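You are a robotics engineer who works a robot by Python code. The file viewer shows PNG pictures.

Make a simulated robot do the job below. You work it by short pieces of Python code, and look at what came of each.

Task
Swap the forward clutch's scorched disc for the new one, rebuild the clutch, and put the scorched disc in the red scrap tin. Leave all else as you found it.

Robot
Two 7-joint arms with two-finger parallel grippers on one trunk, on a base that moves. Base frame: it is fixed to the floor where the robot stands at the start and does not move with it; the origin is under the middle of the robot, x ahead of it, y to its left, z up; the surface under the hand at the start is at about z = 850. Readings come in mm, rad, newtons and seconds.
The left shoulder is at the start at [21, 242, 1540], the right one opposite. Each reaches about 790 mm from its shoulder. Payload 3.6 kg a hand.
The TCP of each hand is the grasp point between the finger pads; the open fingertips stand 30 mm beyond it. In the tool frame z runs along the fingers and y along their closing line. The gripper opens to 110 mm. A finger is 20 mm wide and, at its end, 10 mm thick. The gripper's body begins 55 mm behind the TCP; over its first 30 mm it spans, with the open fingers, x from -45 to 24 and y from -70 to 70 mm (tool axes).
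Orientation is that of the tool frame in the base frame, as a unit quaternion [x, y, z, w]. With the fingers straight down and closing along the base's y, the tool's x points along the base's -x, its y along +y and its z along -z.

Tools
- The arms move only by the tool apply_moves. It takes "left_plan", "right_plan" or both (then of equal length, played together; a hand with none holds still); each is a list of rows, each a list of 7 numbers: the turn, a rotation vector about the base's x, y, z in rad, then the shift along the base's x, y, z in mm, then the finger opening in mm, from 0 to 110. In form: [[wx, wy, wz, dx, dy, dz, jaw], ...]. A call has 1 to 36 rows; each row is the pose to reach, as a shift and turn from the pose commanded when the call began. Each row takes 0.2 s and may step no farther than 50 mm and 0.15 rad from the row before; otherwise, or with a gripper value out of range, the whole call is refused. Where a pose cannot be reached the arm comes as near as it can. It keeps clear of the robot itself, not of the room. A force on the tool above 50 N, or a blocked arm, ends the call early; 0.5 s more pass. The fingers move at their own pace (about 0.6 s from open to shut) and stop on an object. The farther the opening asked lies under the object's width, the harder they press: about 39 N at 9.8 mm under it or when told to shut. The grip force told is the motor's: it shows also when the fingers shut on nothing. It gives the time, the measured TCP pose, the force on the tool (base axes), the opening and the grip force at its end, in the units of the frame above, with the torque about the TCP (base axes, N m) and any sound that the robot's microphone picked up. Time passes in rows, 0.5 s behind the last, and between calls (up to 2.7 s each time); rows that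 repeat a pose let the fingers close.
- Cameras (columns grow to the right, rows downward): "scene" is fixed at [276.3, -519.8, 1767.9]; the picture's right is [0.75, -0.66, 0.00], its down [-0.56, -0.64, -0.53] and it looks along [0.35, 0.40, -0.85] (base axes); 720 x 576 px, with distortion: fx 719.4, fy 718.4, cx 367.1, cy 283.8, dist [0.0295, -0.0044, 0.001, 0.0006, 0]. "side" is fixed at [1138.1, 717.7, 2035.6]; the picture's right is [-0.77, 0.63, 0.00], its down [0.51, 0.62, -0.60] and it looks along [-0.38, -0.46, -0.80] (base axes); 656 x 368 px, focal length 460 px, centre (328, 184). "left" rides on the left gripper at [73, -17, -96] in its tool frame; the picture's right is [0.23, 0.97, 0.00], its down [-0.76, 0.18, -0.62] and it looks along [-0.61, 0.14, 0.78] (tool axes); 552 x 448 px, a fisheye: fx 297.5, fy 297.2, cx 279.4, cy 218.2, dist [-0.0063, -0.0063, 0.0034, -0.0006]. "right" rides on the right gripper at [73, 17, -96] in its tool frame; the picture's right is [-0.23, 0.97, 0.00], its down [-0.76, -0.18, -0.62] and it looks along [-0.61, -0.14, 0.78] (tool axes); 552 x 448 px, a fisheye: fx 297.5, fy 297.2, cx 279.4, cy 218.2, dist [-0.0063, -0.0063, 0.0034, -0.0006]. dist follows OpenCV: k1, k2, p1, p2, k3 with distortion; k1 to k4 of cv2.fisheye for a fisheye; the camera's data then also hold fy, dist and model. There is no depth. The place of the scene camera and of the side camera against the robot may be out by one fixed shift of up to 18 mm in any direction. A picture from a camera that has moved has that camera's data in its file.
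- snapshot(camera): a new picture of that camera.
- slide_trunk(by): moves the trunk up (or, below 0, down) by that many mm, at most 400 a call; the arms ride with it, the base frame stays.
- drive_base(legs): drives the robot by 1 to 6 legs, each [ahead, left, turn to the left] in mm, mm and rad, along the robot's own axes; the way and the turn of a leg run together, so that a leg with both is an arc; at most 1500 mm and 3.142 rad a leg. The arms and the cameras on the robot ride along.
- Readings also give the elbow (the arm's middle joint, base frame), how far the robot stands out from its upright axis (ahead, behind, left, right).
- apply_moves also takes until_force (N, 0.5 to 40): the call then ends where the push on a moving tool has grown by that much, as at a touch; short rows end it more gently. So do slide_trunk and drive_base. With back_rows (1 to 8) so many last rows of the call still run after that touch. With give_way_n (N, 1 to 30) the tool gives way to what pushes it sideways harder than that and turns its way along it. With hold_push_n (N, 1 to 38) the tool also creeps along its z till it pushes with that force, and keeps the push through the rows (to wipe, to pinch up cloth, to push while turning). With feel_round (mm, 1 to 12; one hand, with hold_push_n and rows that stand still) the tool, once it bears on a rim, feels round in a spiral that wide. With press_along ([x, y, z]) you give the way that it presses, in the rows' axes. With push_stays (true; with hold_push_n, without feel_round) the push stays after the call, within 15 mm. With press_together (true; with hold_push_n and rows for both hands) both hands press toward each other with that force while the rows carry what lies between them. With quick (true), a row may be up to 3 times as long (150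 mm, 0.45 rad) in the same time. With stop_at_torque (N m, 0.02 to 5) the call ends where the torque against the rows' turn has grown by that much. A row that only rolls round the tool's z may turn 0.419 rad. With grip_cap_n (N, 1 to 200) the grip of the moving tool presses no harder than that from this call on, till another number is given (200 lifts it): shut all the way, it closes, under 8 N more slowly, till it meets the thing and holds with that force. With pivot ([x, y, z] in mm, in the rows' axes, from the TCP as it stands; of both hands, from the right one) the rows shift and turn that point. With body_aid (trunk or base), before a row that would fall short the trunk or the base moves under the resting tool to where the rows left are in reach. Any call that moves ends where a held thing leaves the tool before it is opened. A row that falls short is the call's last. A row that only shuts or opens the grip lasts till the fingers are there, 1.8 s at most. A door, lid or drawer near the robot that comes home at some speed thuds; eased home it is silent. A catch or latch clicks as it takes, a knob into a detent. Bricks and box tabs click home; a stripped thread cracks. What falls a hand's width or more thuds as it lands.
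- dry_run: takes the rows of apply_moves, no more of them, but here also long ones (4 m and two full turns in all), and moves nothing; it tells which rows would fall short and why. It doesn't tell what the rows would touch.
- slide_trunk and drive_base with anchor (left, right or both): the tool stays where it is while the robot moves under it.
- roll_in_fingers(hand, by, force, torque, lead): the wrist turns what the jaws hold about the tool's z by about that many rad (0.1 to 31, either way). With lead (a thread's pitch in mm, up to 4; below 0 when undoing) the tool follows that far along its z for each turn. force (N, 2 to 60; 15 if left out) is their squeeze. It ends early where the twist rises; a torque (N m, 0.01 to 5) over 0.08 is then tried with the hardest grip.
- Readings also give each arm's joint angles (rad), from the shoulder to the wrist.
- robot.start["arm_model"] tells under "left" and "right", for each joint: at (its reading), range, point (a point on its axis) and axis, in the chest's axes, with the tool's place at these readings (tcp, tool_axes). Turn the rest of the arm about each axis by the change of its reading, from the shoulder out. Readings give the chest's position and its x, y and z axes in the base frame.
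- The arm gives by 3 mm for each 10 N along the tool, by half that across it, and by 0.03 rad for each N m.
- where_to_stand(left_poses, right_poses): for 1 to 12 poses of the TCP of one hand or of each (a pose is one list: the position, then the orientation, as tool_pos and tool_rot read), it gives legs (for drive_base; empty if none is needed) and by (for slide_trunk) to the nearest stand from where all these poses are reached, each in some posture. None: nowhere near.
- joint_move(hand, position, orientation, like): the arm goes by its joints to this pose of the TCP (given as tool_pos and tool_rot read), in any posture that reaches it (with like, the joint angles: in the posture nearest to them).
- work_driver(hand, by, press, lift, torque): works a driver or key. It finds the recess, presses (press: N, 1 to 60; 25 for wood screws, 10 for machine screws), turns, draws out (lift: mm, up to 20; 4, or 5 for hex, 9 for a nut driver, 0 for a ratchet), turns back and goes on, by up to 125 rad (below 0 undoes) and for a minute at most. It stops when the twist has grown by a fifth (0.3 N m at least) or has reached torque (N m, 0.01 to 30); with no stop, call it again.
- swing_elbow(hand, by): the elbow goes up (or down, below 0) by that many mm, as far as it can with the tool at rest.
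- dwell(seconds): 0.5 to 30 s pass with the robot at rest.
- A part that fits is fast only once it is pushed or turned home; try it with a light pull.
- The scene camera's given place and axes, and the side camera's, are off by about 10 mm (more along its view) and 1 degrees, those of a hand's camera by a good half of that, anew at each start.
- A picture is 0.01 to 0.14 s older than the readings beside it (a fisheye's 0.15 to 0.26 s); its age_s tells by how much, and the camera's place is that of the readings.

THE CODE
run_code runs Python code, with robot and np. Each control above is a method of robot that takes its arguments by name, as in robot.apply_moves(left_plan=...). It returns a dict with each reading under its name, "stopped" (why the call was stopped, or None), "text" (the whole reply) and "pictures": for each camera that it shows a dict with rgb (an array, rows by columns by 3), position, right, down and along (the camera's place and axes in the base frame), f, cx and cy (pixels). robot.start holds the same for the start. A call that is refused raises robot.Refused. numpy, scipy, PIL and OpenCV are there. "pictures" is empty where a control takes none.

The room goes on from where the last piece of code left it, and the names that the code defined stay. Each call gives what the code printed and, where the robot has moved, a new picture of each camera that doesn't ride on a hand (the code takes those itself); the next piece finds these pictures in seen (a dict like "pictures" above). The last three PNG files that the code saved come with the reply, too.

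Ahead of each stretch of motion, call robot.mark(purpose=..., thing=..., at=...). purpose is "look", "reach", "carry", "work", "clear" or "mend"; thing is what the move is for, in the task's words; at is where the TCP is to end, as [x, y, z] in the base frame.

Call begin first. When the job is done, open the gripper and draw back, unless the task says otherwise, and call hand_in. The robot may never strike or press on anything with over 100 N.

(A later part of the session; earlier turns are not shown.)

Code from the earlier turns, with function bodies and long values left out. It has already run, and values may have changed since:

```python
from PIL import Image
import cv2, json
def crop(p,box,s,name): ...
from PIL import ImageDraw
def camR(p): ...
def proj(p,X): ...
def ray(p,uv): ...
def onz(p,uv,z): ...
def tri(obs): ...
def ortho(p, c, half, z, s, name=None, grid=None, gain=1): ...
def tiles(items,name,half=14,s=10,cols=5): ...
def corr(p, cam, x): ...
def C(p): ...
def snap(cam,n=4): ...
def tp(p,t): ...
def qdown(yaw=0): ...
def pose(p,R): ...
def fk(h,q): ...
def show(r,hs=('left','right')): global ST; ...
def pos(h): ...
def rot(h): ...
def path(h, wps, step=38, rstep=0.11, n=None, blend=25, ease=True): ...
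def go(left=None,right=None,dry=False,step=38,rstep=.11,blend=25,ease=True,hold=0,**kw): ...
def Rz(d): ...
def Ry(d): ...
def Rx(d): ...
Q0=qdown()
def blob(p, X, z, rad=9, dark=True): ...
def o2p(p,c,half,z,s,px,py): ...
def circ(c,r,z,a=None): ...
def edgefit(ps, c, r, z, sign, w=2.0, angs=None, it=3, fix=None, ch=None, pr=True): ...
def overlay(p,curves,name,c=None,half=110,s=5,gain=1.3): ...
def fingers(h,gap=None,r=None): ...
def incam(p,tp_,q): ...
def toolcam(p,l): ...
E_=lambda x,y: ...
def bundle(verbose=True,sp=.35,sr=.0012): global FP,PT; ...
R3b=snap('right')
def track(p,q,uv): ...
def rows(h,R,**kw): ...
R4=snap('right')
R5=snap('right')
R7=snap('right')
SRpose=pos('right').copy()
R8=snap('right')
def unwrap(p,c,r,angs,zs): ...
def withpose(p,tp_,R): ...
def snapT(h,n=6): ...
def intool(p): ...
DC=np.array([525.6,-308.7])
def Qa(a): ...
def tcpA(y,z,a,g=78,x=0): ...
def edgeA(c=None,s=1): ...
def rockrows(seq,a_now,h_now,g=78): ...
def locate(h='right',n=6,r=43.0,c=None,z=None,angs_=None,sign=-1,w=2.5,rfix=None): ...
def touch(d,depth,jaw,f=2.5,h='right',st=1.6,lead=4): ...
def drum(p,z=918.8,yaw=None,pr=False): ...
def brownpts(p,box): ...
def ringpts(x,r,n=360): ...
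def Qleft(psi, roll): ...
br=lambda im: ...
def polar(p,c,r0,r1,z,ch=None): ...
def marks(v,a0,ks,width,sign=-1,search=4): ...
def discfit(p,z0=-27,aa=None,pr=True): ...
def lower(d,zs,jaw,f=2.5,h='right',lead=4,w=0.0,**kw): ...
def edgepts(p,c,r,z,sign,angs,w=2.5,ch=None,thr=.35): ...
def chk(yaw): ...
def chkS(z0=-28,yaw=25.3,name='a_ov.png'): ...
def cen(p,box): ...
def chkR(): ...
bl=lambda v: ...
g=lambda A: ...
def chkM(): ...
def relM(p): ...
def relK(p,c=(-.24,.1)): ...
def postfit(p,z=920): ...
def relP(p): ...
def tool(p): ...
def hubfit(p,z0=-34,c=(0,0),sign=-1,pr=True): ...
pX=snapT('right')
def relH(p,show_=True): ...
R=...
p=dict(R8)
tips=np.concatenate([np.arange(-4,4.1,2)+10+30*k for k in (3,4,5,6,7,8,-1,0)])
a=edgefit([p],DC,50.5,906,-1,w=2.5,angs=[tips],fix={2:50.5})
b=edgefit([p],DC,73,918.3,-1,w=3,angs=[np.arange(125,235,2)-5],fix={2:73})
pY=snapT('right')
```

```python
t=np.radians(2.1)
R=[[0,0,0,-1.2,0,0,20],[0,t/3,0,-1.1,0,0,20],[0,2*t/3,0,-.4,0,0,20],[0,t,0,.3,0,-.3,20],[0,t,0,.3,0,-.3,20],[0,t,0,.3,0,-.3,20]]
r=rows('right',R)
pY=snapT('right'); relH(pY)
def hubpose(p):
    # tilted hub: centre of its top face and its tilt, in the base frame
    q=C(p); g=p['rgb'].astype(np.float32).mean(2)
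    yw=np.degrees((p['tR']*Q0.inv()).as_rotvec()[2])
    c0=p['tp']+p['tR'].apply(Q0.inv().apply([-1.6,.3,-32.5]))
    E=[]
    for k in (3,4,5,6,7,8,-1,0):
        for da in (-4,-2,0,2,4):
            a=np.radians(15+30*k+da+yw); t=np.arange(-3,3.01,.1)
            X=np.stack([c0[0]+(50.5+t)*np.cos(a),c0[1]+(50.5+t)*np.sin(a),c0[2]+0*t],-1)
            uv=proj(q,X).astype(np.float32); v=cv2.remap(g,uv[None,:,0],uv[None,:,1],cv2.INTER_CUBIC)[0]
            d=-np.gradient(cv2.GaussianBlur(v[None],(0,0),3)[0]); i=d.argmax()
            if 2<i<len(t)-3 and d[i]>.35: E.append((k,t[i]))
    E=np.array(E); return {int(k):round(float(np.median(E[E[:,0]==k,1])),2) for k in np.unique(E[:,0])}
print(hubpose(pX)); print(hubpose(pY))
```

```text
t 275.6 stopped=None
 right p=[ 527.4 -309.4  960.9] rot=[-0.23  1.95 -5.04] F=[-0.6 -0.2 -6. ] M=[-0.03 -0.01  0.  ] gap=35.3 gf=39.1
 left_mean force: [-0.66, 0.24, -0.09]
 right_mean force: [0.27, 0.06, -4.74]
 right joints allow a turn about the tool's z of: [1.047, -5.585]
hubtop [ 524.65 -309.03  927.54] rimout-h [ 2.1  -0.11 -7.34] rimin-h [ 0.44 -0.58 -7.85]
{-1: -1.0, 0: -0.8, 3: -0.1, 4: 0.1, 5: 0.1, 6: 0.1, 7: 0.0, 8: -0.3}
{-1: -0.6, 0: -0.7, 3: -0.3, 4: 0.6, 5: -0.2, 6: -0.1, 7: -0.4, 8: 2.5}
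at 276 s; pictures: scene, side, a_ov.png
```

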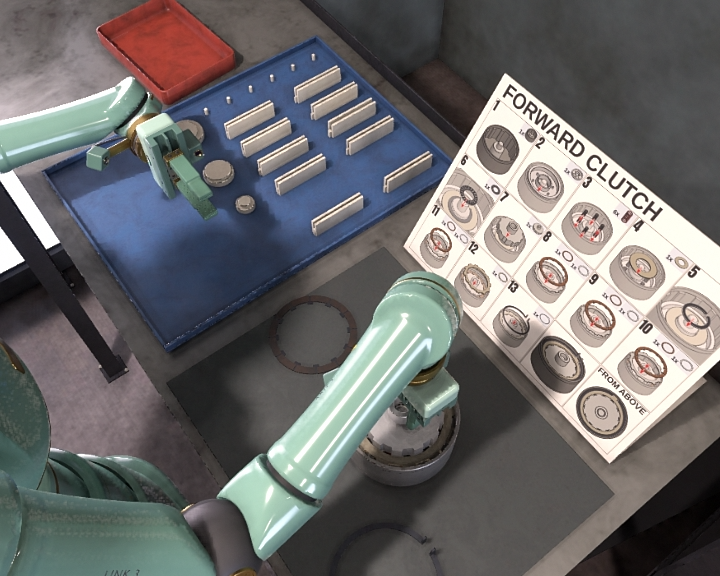

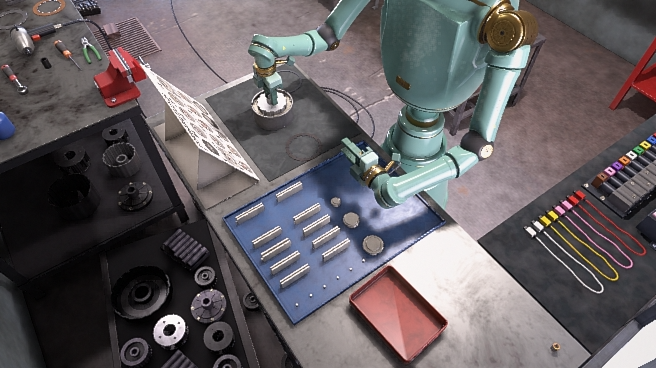

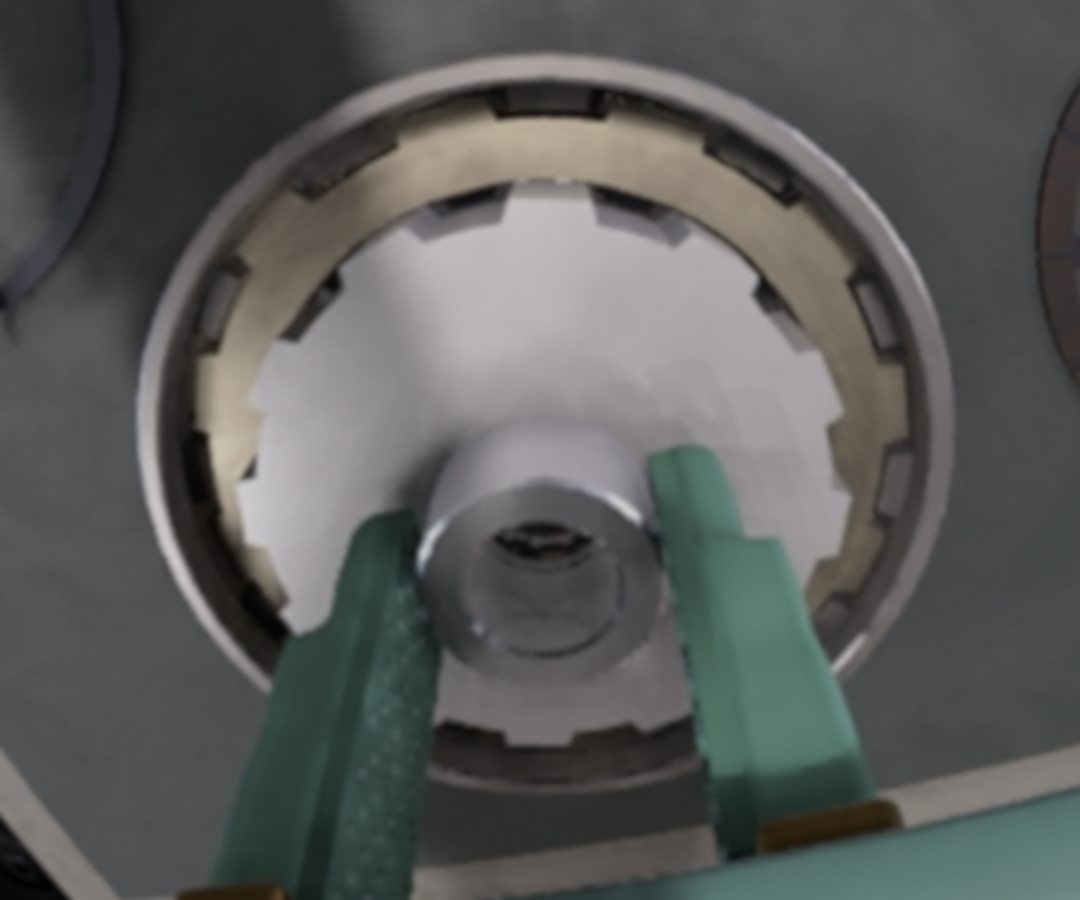

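```python
r=lower((-.5,0),[.3,1,2.5,4,6,8,10,12,14,16,18,20,21.5,23,24.5,26],20,f=3.5,lead=.3)
pY=snapT('right'); relH(pY)
```

```text
t 278.2 stopped=stopped in row 10 (right hand): the force on the tool changed by as much as was asked; the commanded pose now lies on the row's line, as far along as the tool got
 right p=[ 527.6 -308.9  947.2] rot=[-0.23  1.83 -4.93] F=[ 0.4 -0.5 -4.8] M=[ 0.02 -0.05  0.03] gap=35.3 gf=39.0
 right joints allow a turn about the tool's z of: [1.222, -5.585]
 stopped in row 10 (right hand): the force on the tool changed by as much as was asked; the commanded pose now lies on the row's line, as far along as the tool got
hubtop [ 524.92 -308.54  913.83] rimout-h [ 3.29 -0.3   6.74] rimin-h [ 1.75 -0.73  6.77]
at 278 s; pictures: scene, side, a_ov.png
```

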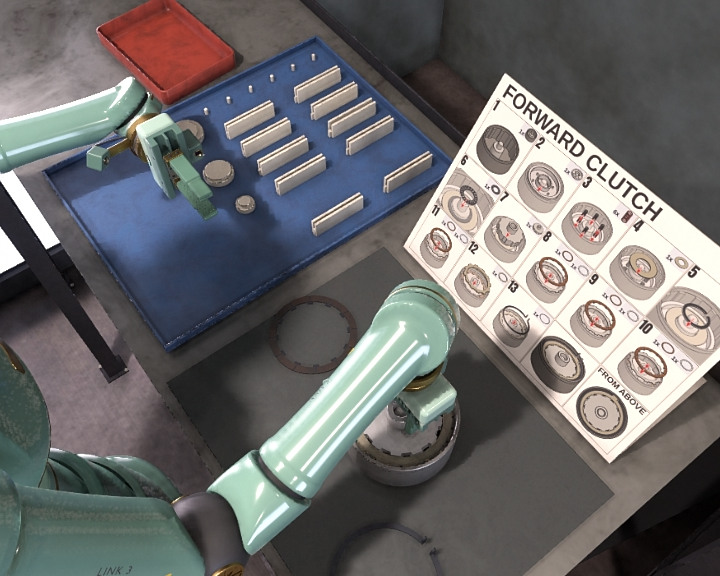

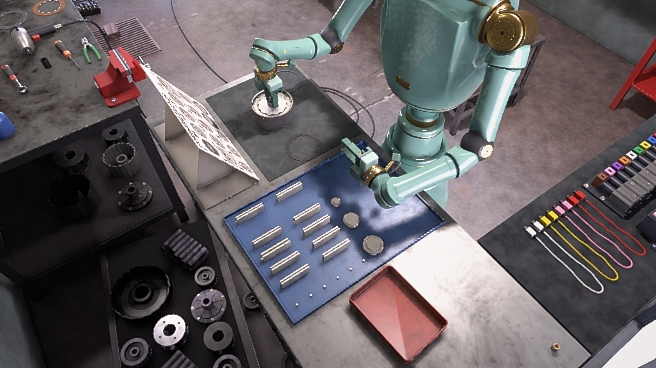

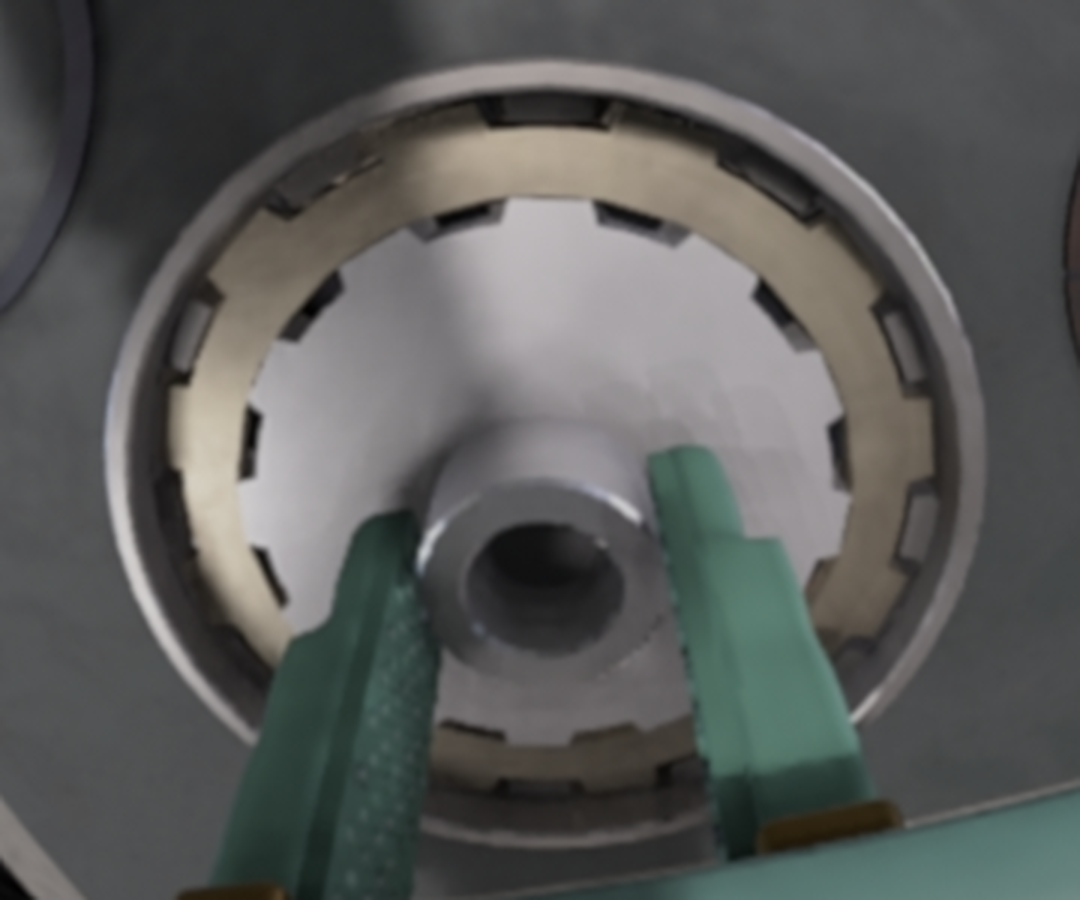

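```python
d=(1.1,-.85)
R=[[0,0,0,d[0],d[1],0.5,20],[0,0,0,d[0],d[1],0.2,20]]
r=rows('right',R)
r=lower((0,0),[1,2.5,4,5.5,7,8.5,10,11.5,13],20,f=4)
pY=snapT('right'); relH(pY)
```

```text
t 278.7 stopped=None
 right p=[ 527.7 -309.6  947.5] rot=[-0.11  1.95 -5.04] F=[-1.2  0.4 -5.8] M=[0.01 0.01 0.  ] gap=35.3 gf=39.1
 right joints allow a turn about the tool's z of: [1.222, -5.585]
t 280.5 stopped=stopped in row 7 (right hand): the force on the tool changed by as much as was asked; the commanded pose now lies on the row's line, as far along as the tool got
 right p=[ 528.4 -309.5  941.6] rot=[-0.11  1.95 -5.04] F=[-0.4  0.1 -4.3] M=[0.06 0.03 0.01] gap=35.3 gf=39.2
 right joints allow a turn about the tool's z of: [1.222, -5.585]
 stopped in row 7 (right hand): the force on the tool changed by as much as was asked; the commanded pose now lies on the row's line, as far along as the tool got
hubtop [ 525.65 -309.07  908.24] rimout-h [ 2.23  0.07 11.09] rimin-h [ 0.5  -0.39 11.06]
at 281 s; pictures: scene, side, a_ov.png
```

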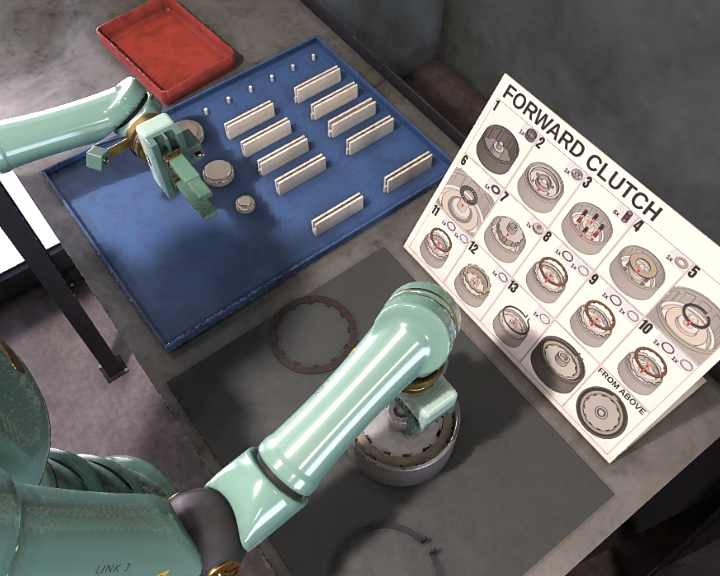

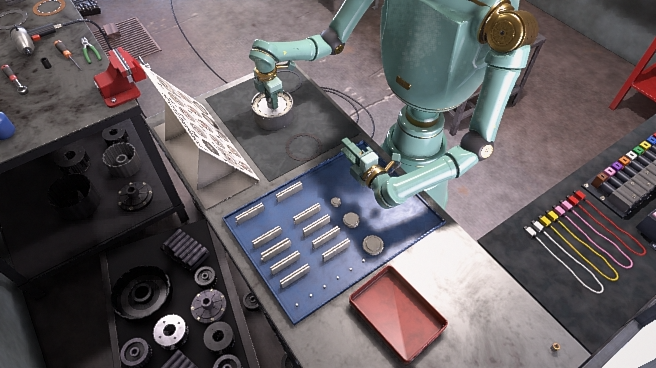

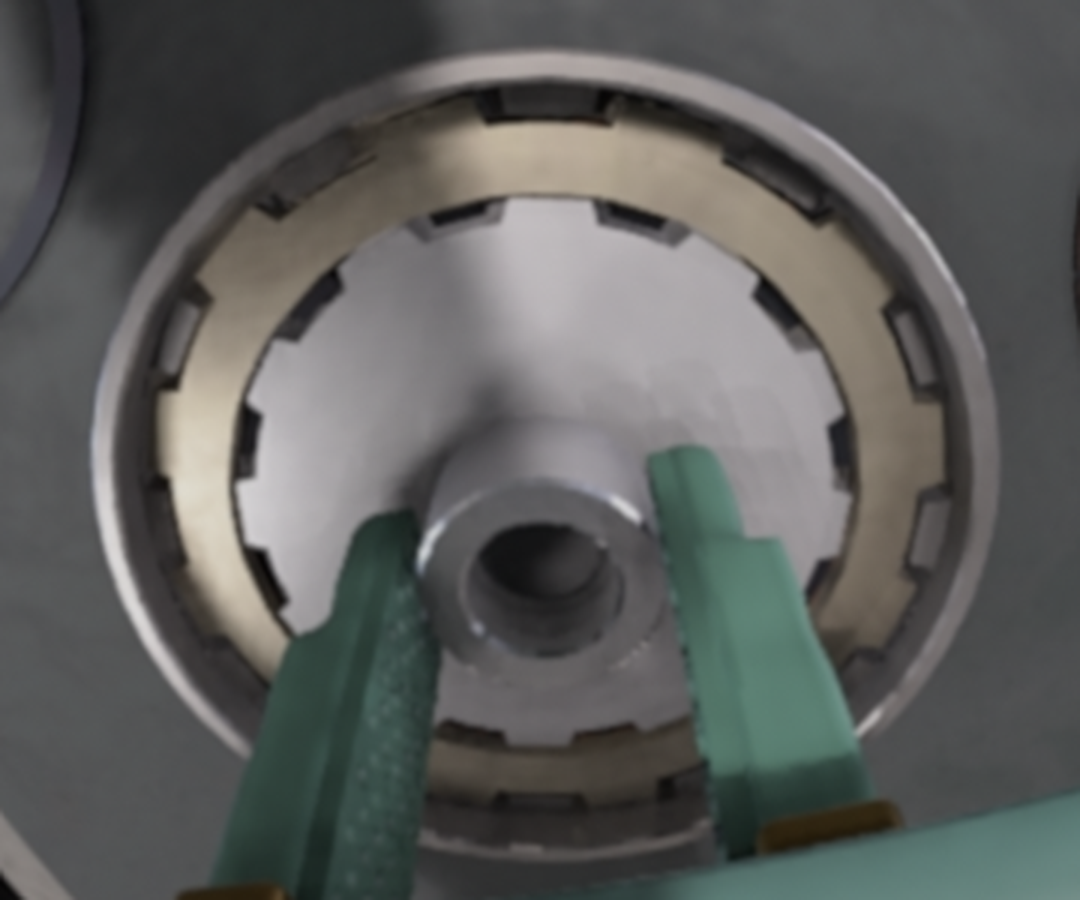

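```python
pY=snapT('right',12)
p8=dict(R8); p8['cam']='right'
for nm,p,zh in (('R8',p8,907),('now',pY,908.5)):
    print(nm,p['position'])
    a=edgefit([p],DC,73,919.5,-1,w=3,angs=[np.arange(125,235,2)-5],fix={2:73})
    e=edgefit([p],DC,52,908.5,+1,w=2,angs=[np.concatenate([np.arange(-3,3.1,1.5)-5+30*k for k in (4,5,6,7,8)])],fix={2:52,3:908.6},ch=br)
    far=np.concatenate([np.arange(-4,4.1,2)+10+30*k for k in (3,4,5,6,7,8,-1,0)])
    h=edgefit([p],DC,50.5,zh,-1,w=2,angs=[far],fix={2:50.5},ch=lambda v:-br(v)*2+v.mean(2)*.5)
    n=edgefit([p],DC,47.3,zh,-1,w=2,angs=[np.concatenate([np.arange(-4,4.1,1)-5+30*k for k in (4,5,6,7,8,0,1,-1)])],fix={2:47.3})
    print('rim - hub(tips)',(a-h)[[0,1,3]],'rim - hub(notch)',(a-n)[[0,1,3]])
g=lambda A:(255*(A/255.)**(1/1.8)).astype(np.uint8)
overlay(p8,[],'a_ov.png',c=(282,160),half=110,s=5,gain=1.6)
overlay(pY,[],'a_ov2.png',c=(282,170),half=125,s=4,gain=1.6)
```

```text
R8 [ 453.8 -285.5 1061.3]
circle [ 526.59 -308.16   73.    919.57] n 55 mad 0.10
circle [ 525.5 -308.2   52.   908.6] n 25 mad 0.10
circle [ 524.   -307.97   50.5   908.32] n 40 mad 0.11
circle [ 523.97 -307.96   47.3   907.97] n 72 mad 0.10
rim - hub(tips) [ 2.6  -0.2  11.25] rim - hub(notch) [ 2.62 -0.2  11.6 ]
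now [ 460.35 -286.79 1039.24]
circle [ 527.87 -309.     73.    919.35] n 55 mad 0.09
circle [ 527.2  -309.45   52.    908.6 ] n 25 mad 0.10
circle [ 525.66 -309.2    50.5   908.35] n 40 mad 0.17
circle [ 525.87 -309.22   47.3   908.21] n 63 mad 0.10
rim - hub(tips) [ 2.2  0.2 11. ] rim - hub(notch) [ 2.    0.22 11.14]
at 281 s; pictures: a_ov.png, a_ov2.png
```

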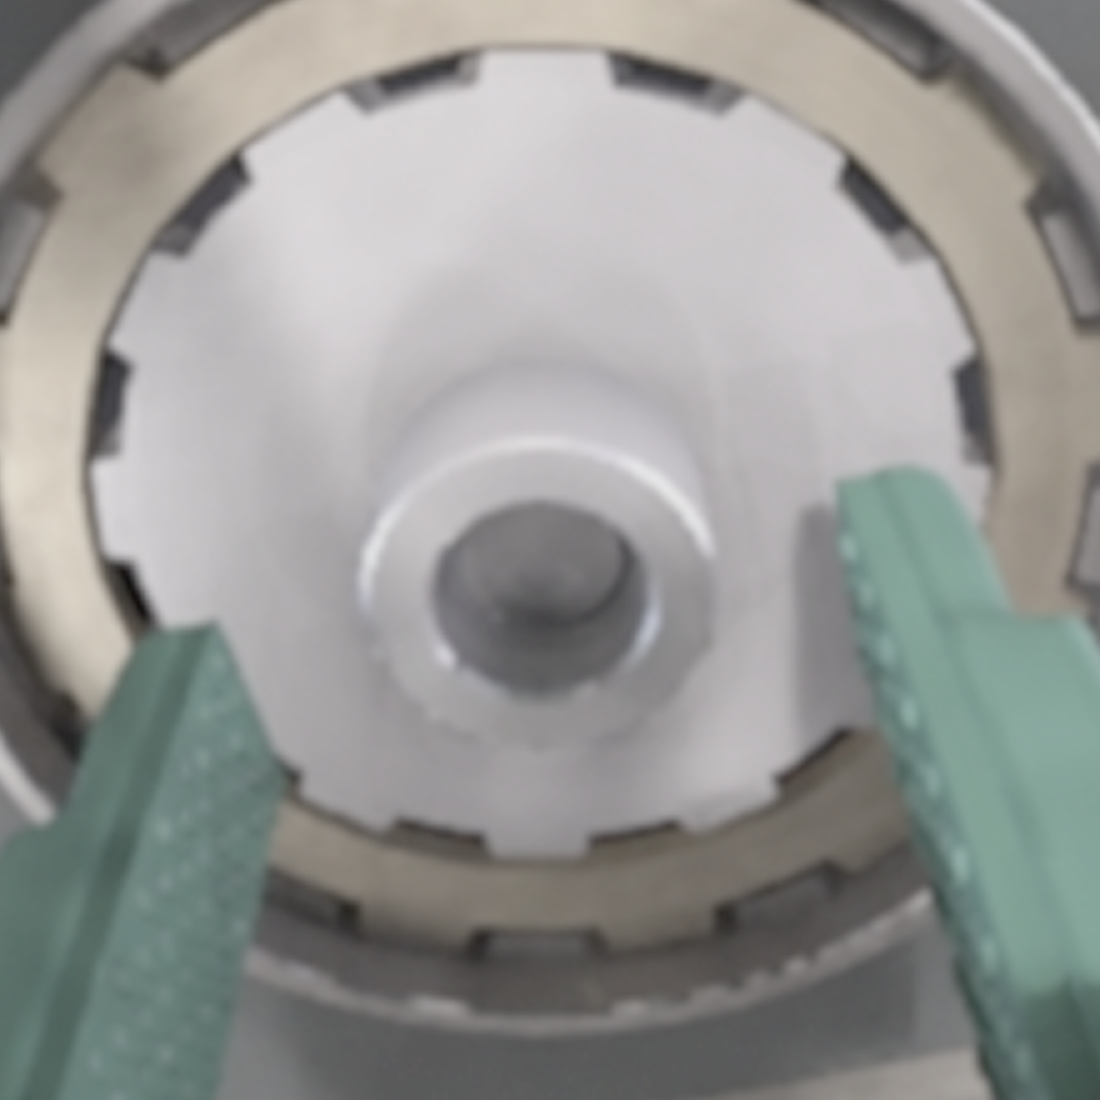

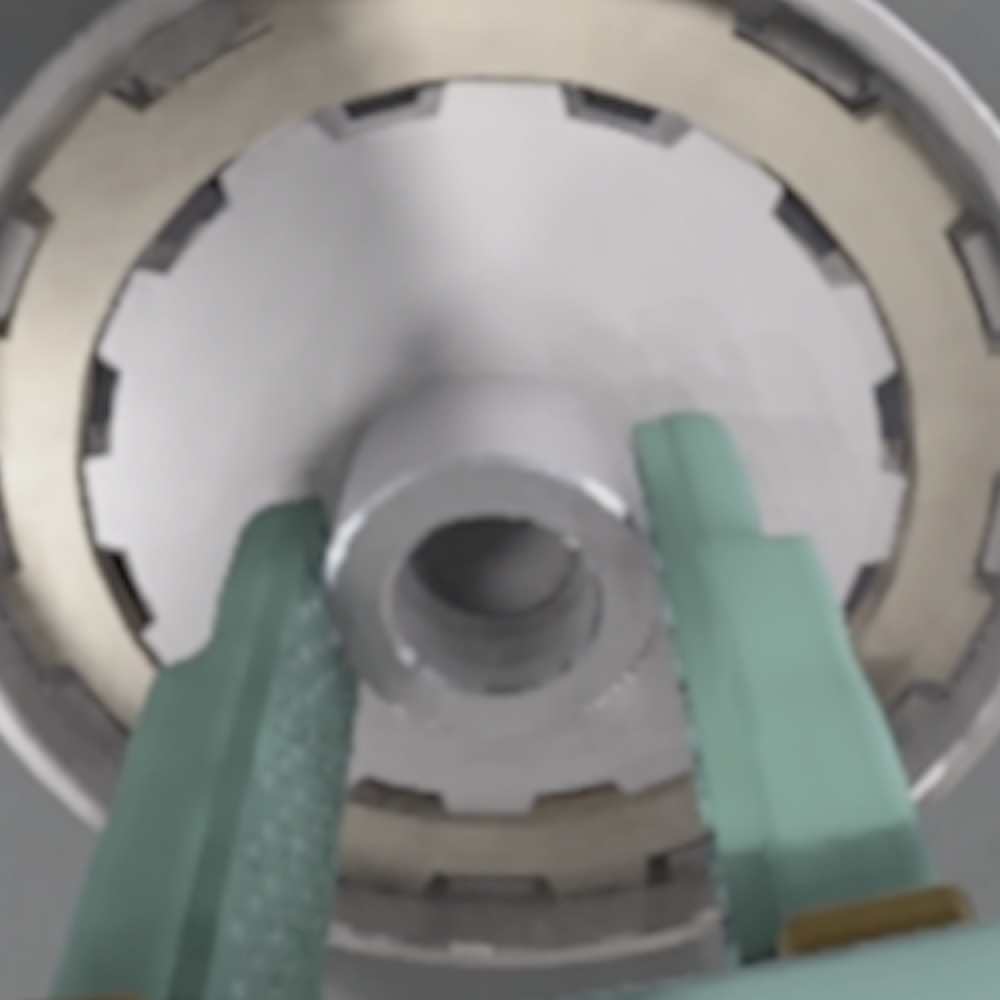

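```python
robot.mark(purpose='clear',thing='hub',at=[527,-309,970])
t=np.radians(-2.0)
r=rows('right',[[0,0,0,0,0,-.5,50],[0,t/3,0,-.5,0,6,50],[0,t,0,-1.5,0,25,50],[0,t,0,-1.5,0,27,50]])
pZ=snapT('right',8)
def hubseat(p):
    a=edgefit([p],DC,73,919.5,-1,w=3,angs=[np.arange(125,235,2)-5],fix={2:73},pr=False)
    far=np.concatenate([np.arange(-4,4.1,2)+10+30*k for k in (3,4,5,6,7,8,-1,0)])
    h=edgefit([p],DC,50.5,908,-1,w=2,angs=[far],fix={2:50.5},ch=lambda v:-br(v)*2+v.mean(2)*.5,pr=False)
    n=edgefit([p],DC,47.3,908,-1,w=2,angs=[np.concatenate([np.arange(-4,4.1,1)-5+30*k for k in (4,5,6,7,8,0,1,-1)])],fix={2:47.3},pr=False)
    print(p['position'],'rim - hub(tips)',(a-h)[[0,1,3]],'rim - hub(notch)',(a-n)[[0,1,3]])
hubseat(p8); hubseat(pZ)
A=np.hstack([R8['rgb'][0:300,120:450],pZ['rgb'][0:300,120:450]])
Image.fromarray(A).resize((1650,750),Image.LANCZOS).save('a_ov.png')
A=np.hstack([R3b['rgb'][0:300,120:450],R4['rgb'][0:300,120:450],R5['rgb'][0:300,120:450]])
Image.fromarray(A).resize((1980,600),Image.LANCZOS).save('a_ov2.png')
for n in ('R3','R3b','R4','R5','R6','R7'): print(n,globals()[n]['position'])
print(SRpose)
```

```text
t 281.8 stopped=None
 right p=[ 525.5 -309.6  968.7] rot=[-0.11 -0.11 -4.81] F=[ 0.4  0.3 -0.7] M=[ 0.02 -0.01  0.02] gap=50.5 gf=0.1
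 right joints allow a turn about the tool's z of: [1.047, -5.585]
[ 453.8 -285.5 1061.3] rim - hub(tips) [ 2.58 -0.21 11.2 ] rim - hub(notch) [ 2.61 -0.2  11.6 ]
[ 453.9  -287.03 1063.79] rim - hub(tips) [ 2.16  0.11 11.01] rim - hub(notch) [ 2.1   0.12 11.26]
R3 [ 518.7 -290.9 1059.3]
R3b [ 518.7 -290.8 1059.3]
R4 [ 518.4 -290.9 1044.6]
R5 [ 517.9 -289.8 1045.7]
R6 [ 518.3 -289.8 1079.6]
R7 [ 382.9 -415.3  989.8]
[ 453.6 -436.7  894.5]
at 282 s; pictures: scene, side, a_ov.png, a_ov2.png
```

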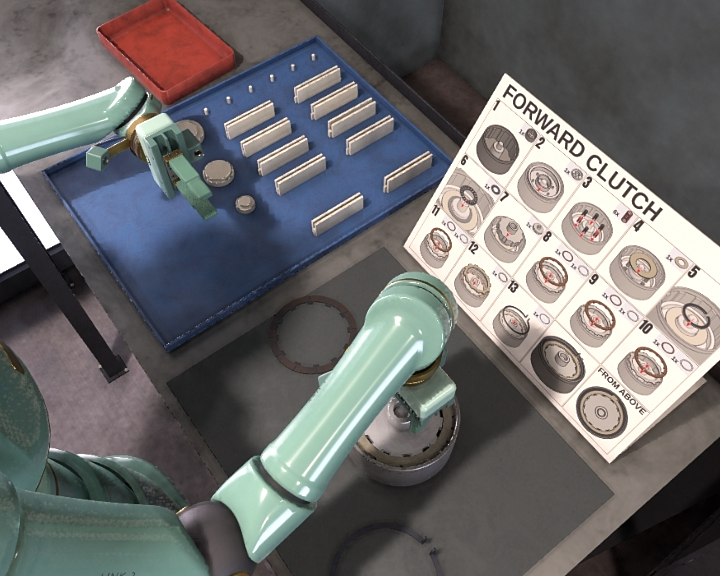

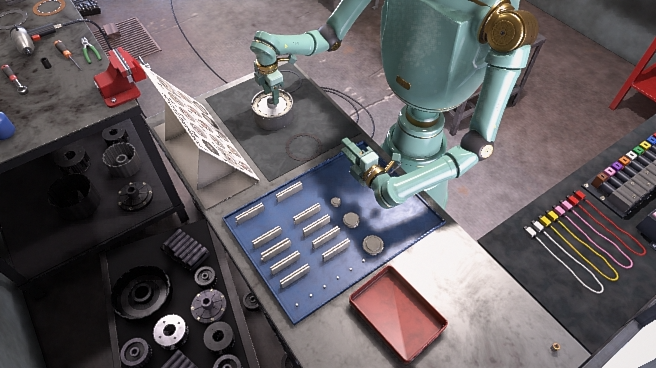

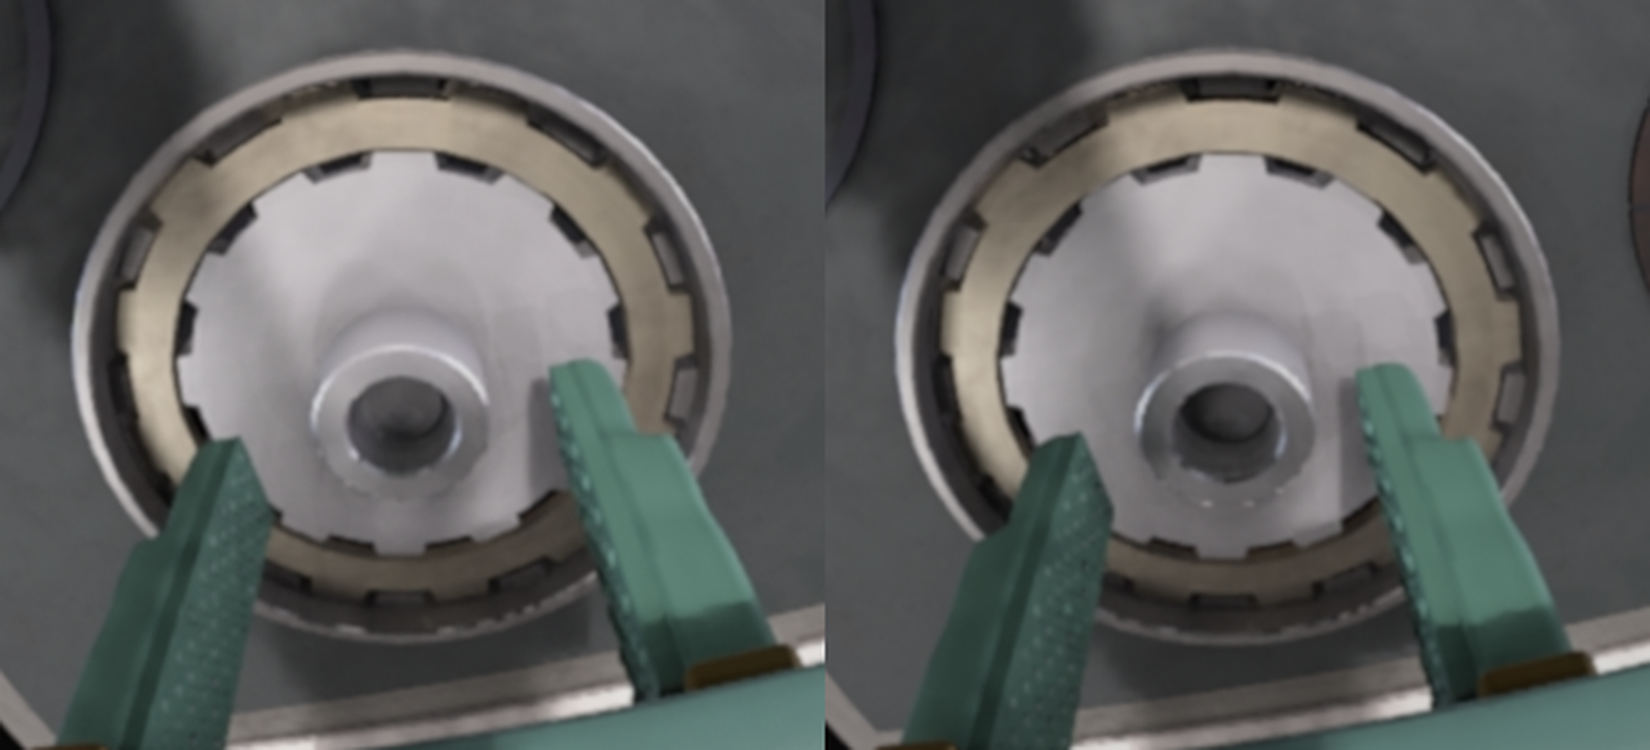

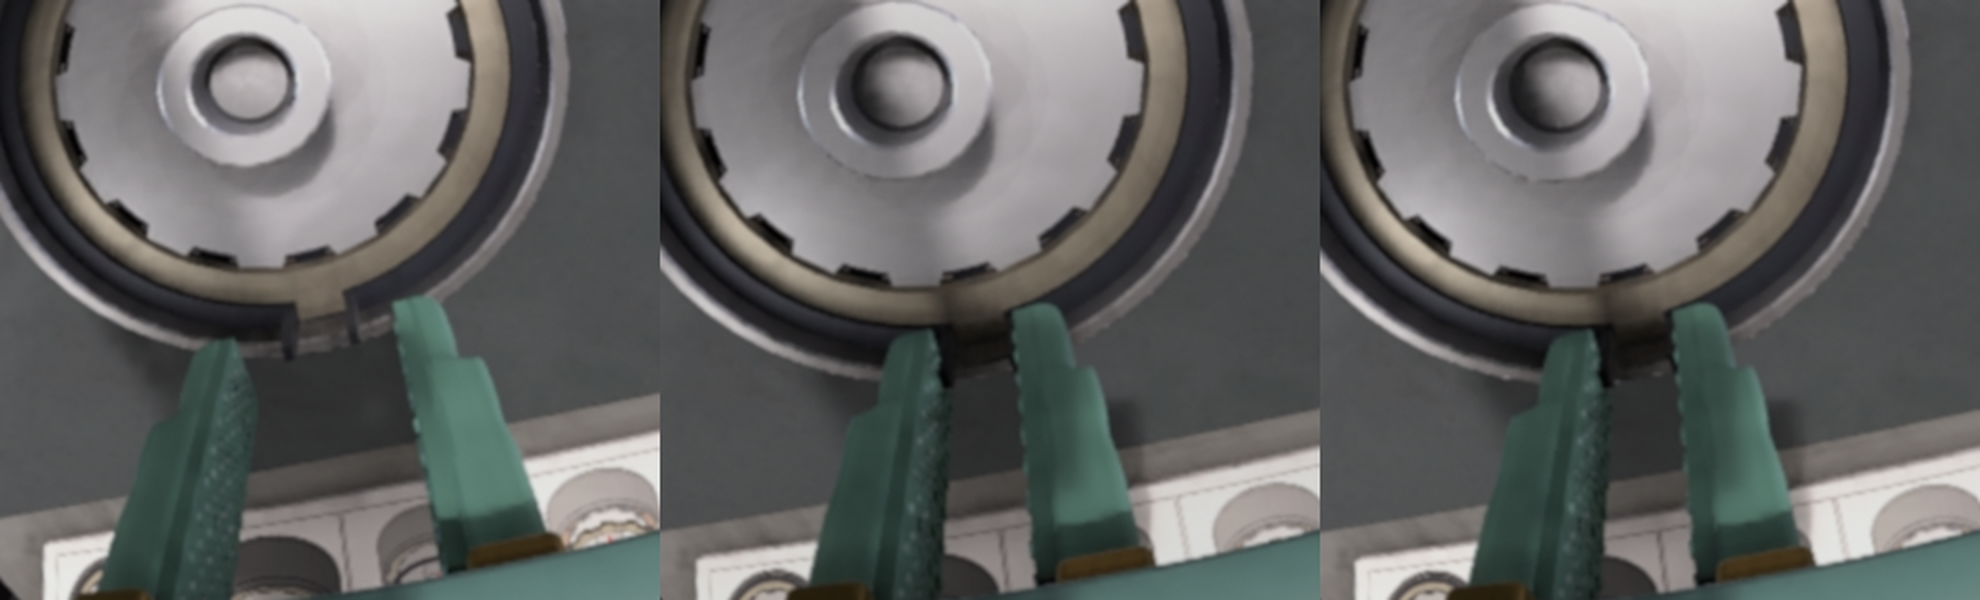

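```python
pZ=snapT('right',16)
for nm,p in (('R8',p8),('now',pZ)):
    n=edgefit([p],DC,47.3,908,-1,w=2,angs=[np.concatenate([np.arange(-4,4.1,1)-5+30*k for k in (4,5,6,7,8,0,1,-1)])],fix={2:47.3},pr=False)
    b=edgefit([p],n[:2],11.3,n[3]+22,+1,w=2.5,angs=[np.arange(0,360,6)],fix={3:n[3]+22},pr=True)
    print(nm,n,'bore - face',(b-n)[[0,1]])
    ortho(C(p),n[:2],30,n[3]+22,14,'a_%s.png'%nm,gain=1.4)
    globals()['n_'+nm]=n
I=np.hstack([np.array(Image.open('a_R8.png')),np.array(Image.open('a_now.png'))]); I=Image.fromarray(I); d=ImageDraw.Draw(I)
for x0 in (420,1260):
    for r_ in (11.3,17.75): d.ellipse([x0-r_*14,420-r_*14,x0+r_*14,420+r_*14],outline='red')
I.save('a_ov.png')
I=np.hstack([ortho(C(p8),n_R8[:2],78,n_R8[3],6,gain=1.4),ortho(C(pZ),n_now[:2],78,n_now[3],6,gain=1.4)]); Image.fromarray(I).save('a_ov2.png')
```

```text
circle [ 523.98 -308.01   10.71  929.97] n 60 mad 0.10
R8 [ 523.98 -307.96   47.3   907.97] bore - face [-0.01 -0.05]
circle [ 525.52 -309.99   10.66  934.36] n 60 mad 0.20
now [ 525.45 -309.97   47.3   912.36] bore - face [ 0.07 -0.02]
at 282 s; pictures: a_now.png, a_ov.png, a_ov2.png
```

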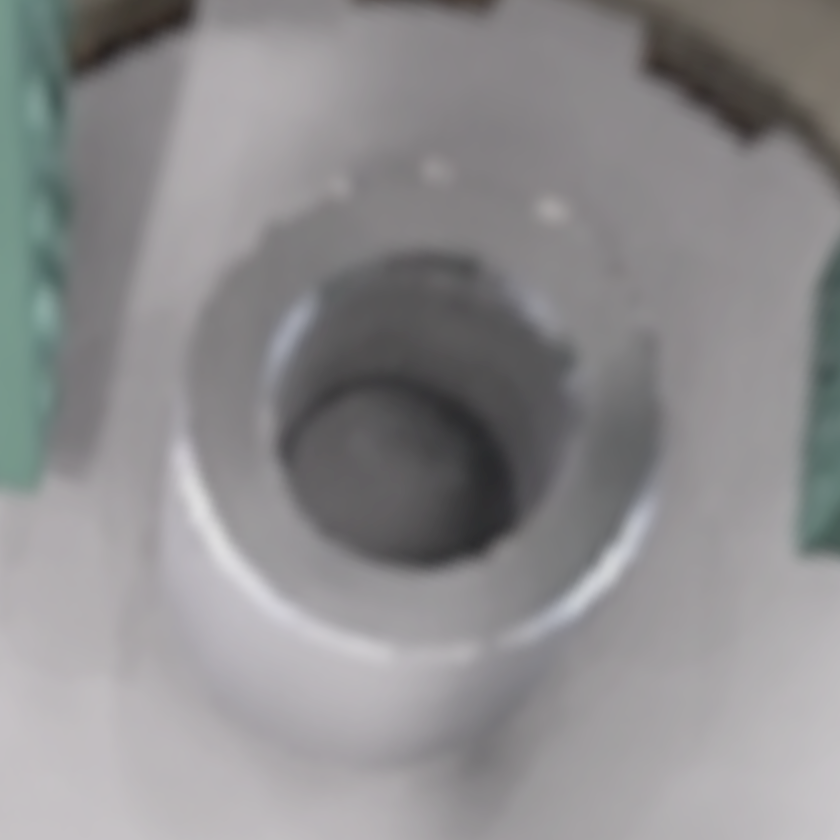

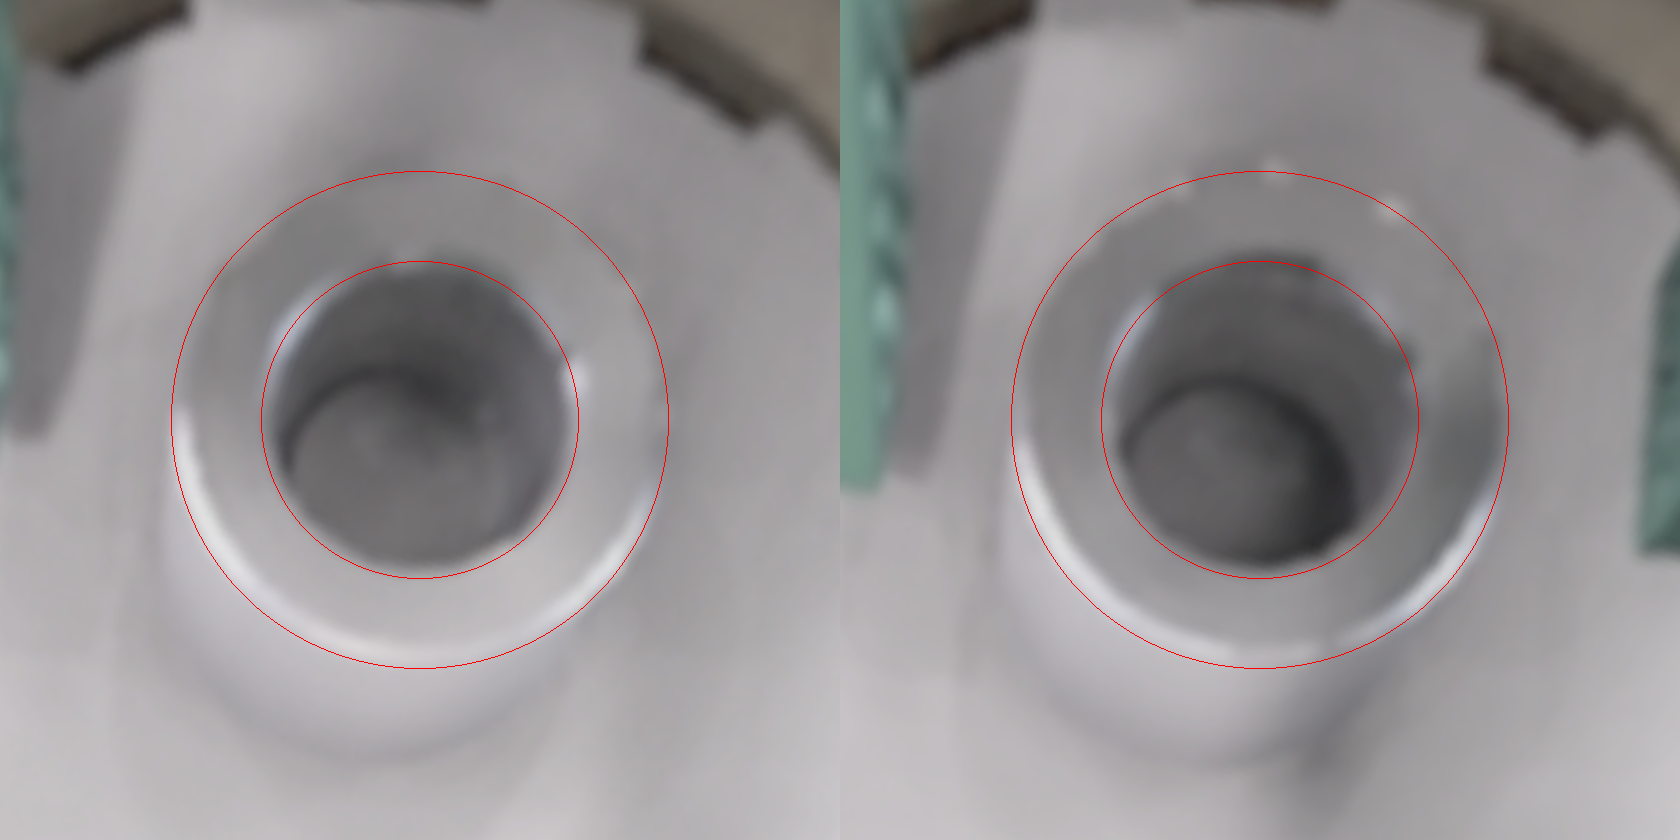

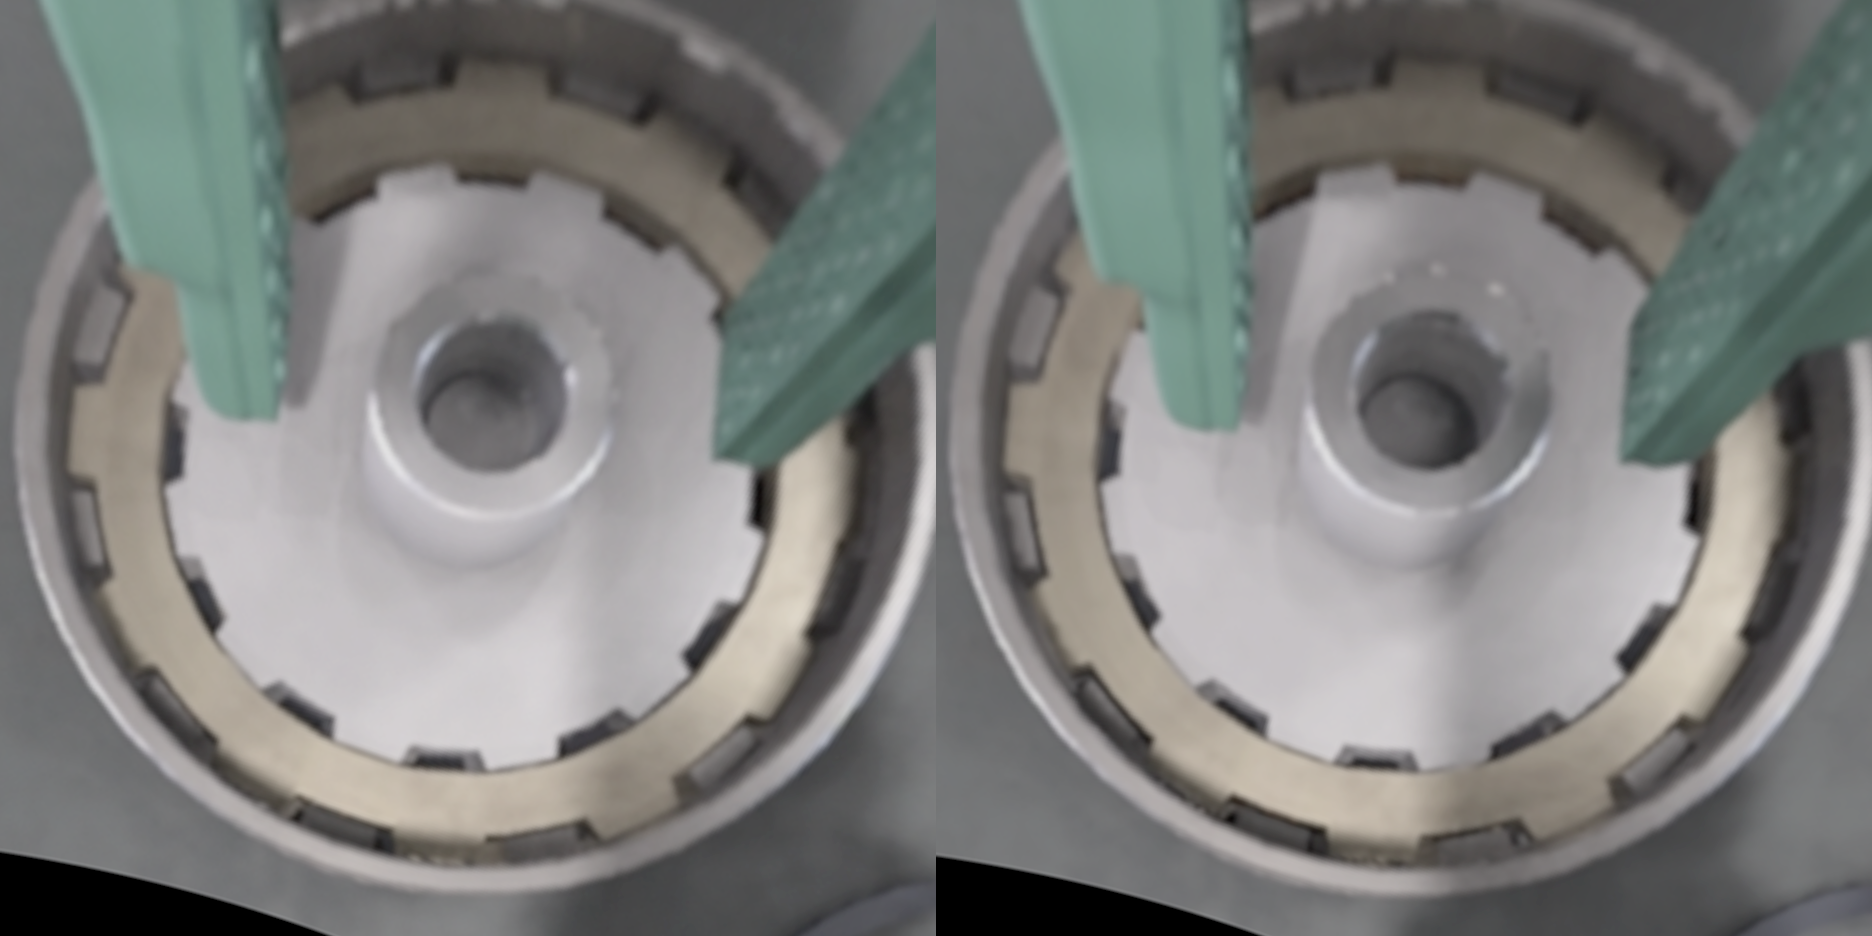

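```python
robot.mark(purpose='reach',thing='big snap ring',at=[453.6,-436.7,895])
Qb=Rz(-5)*Q0
r=go(right=[((485,-385,968),Qb,40),((453.6,-436.7,940),Qb,36),((453.6,-436.7,908),Qb,36)],blend=20,hold=3)
pA1=snapT('right',8)
A=np.hstack([R7['rgb'][0:300,120:450],pA1['rgb'][0:300,120:450]])
Image.fromarray((255*(A/255.)**(1/1.6)).astype(np.uint8)).resize((1980,900),Image.LANCZOS).save('a_ov.png')
p7=dict(R7); p7['cam']='right'
for p,z in ((p7,-39),(pA1,-52.5)):
    q=intool(p)
    edgefit([q],(-65,0),60,z,+1,w=5,angs=[np.r_[np.arange(20,100,2),np.arange(-100,-20,2)]],fix={3:z},ch=bl)
    edgefit([q],(-65,0),67,z,-1,w=5,angs=[np.r_[np.arange(20,100,2),np.arange(-100,-20,2)]],fix={3:z},ch=bl)
```

```text
t 284.0 stopped=None
 right p=[ 455.5 -436.9  908. ] rot=[-0.11  0.23 -4.93] F=[ 0.1  0.8 -0.2] M=[ 0.    0.01 -0.01] gap=36.6 gf=0.0
 left_mean force: [0.03, -0.01, -0.06]
 right_mean force: [-0.09, -0.44, -0.36]
 right joints allow a turn about the tool's z of: [1.571, -5.236]
circle [-64.64  -0.09  59.82 -39.  ] n 79 mad 0.35
circle [-64.95  -0.42  67.32 -39.  ] n 79 mad 0.25
circle [-66.52  -1.3   59.37 -52.5 ] n 79 mad 0.23
circle [-66.13  -1.62  66.53 -52.5 ] n 78 mad 0.21
at 284 s; pictures: scene, side, a_ov.png
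```

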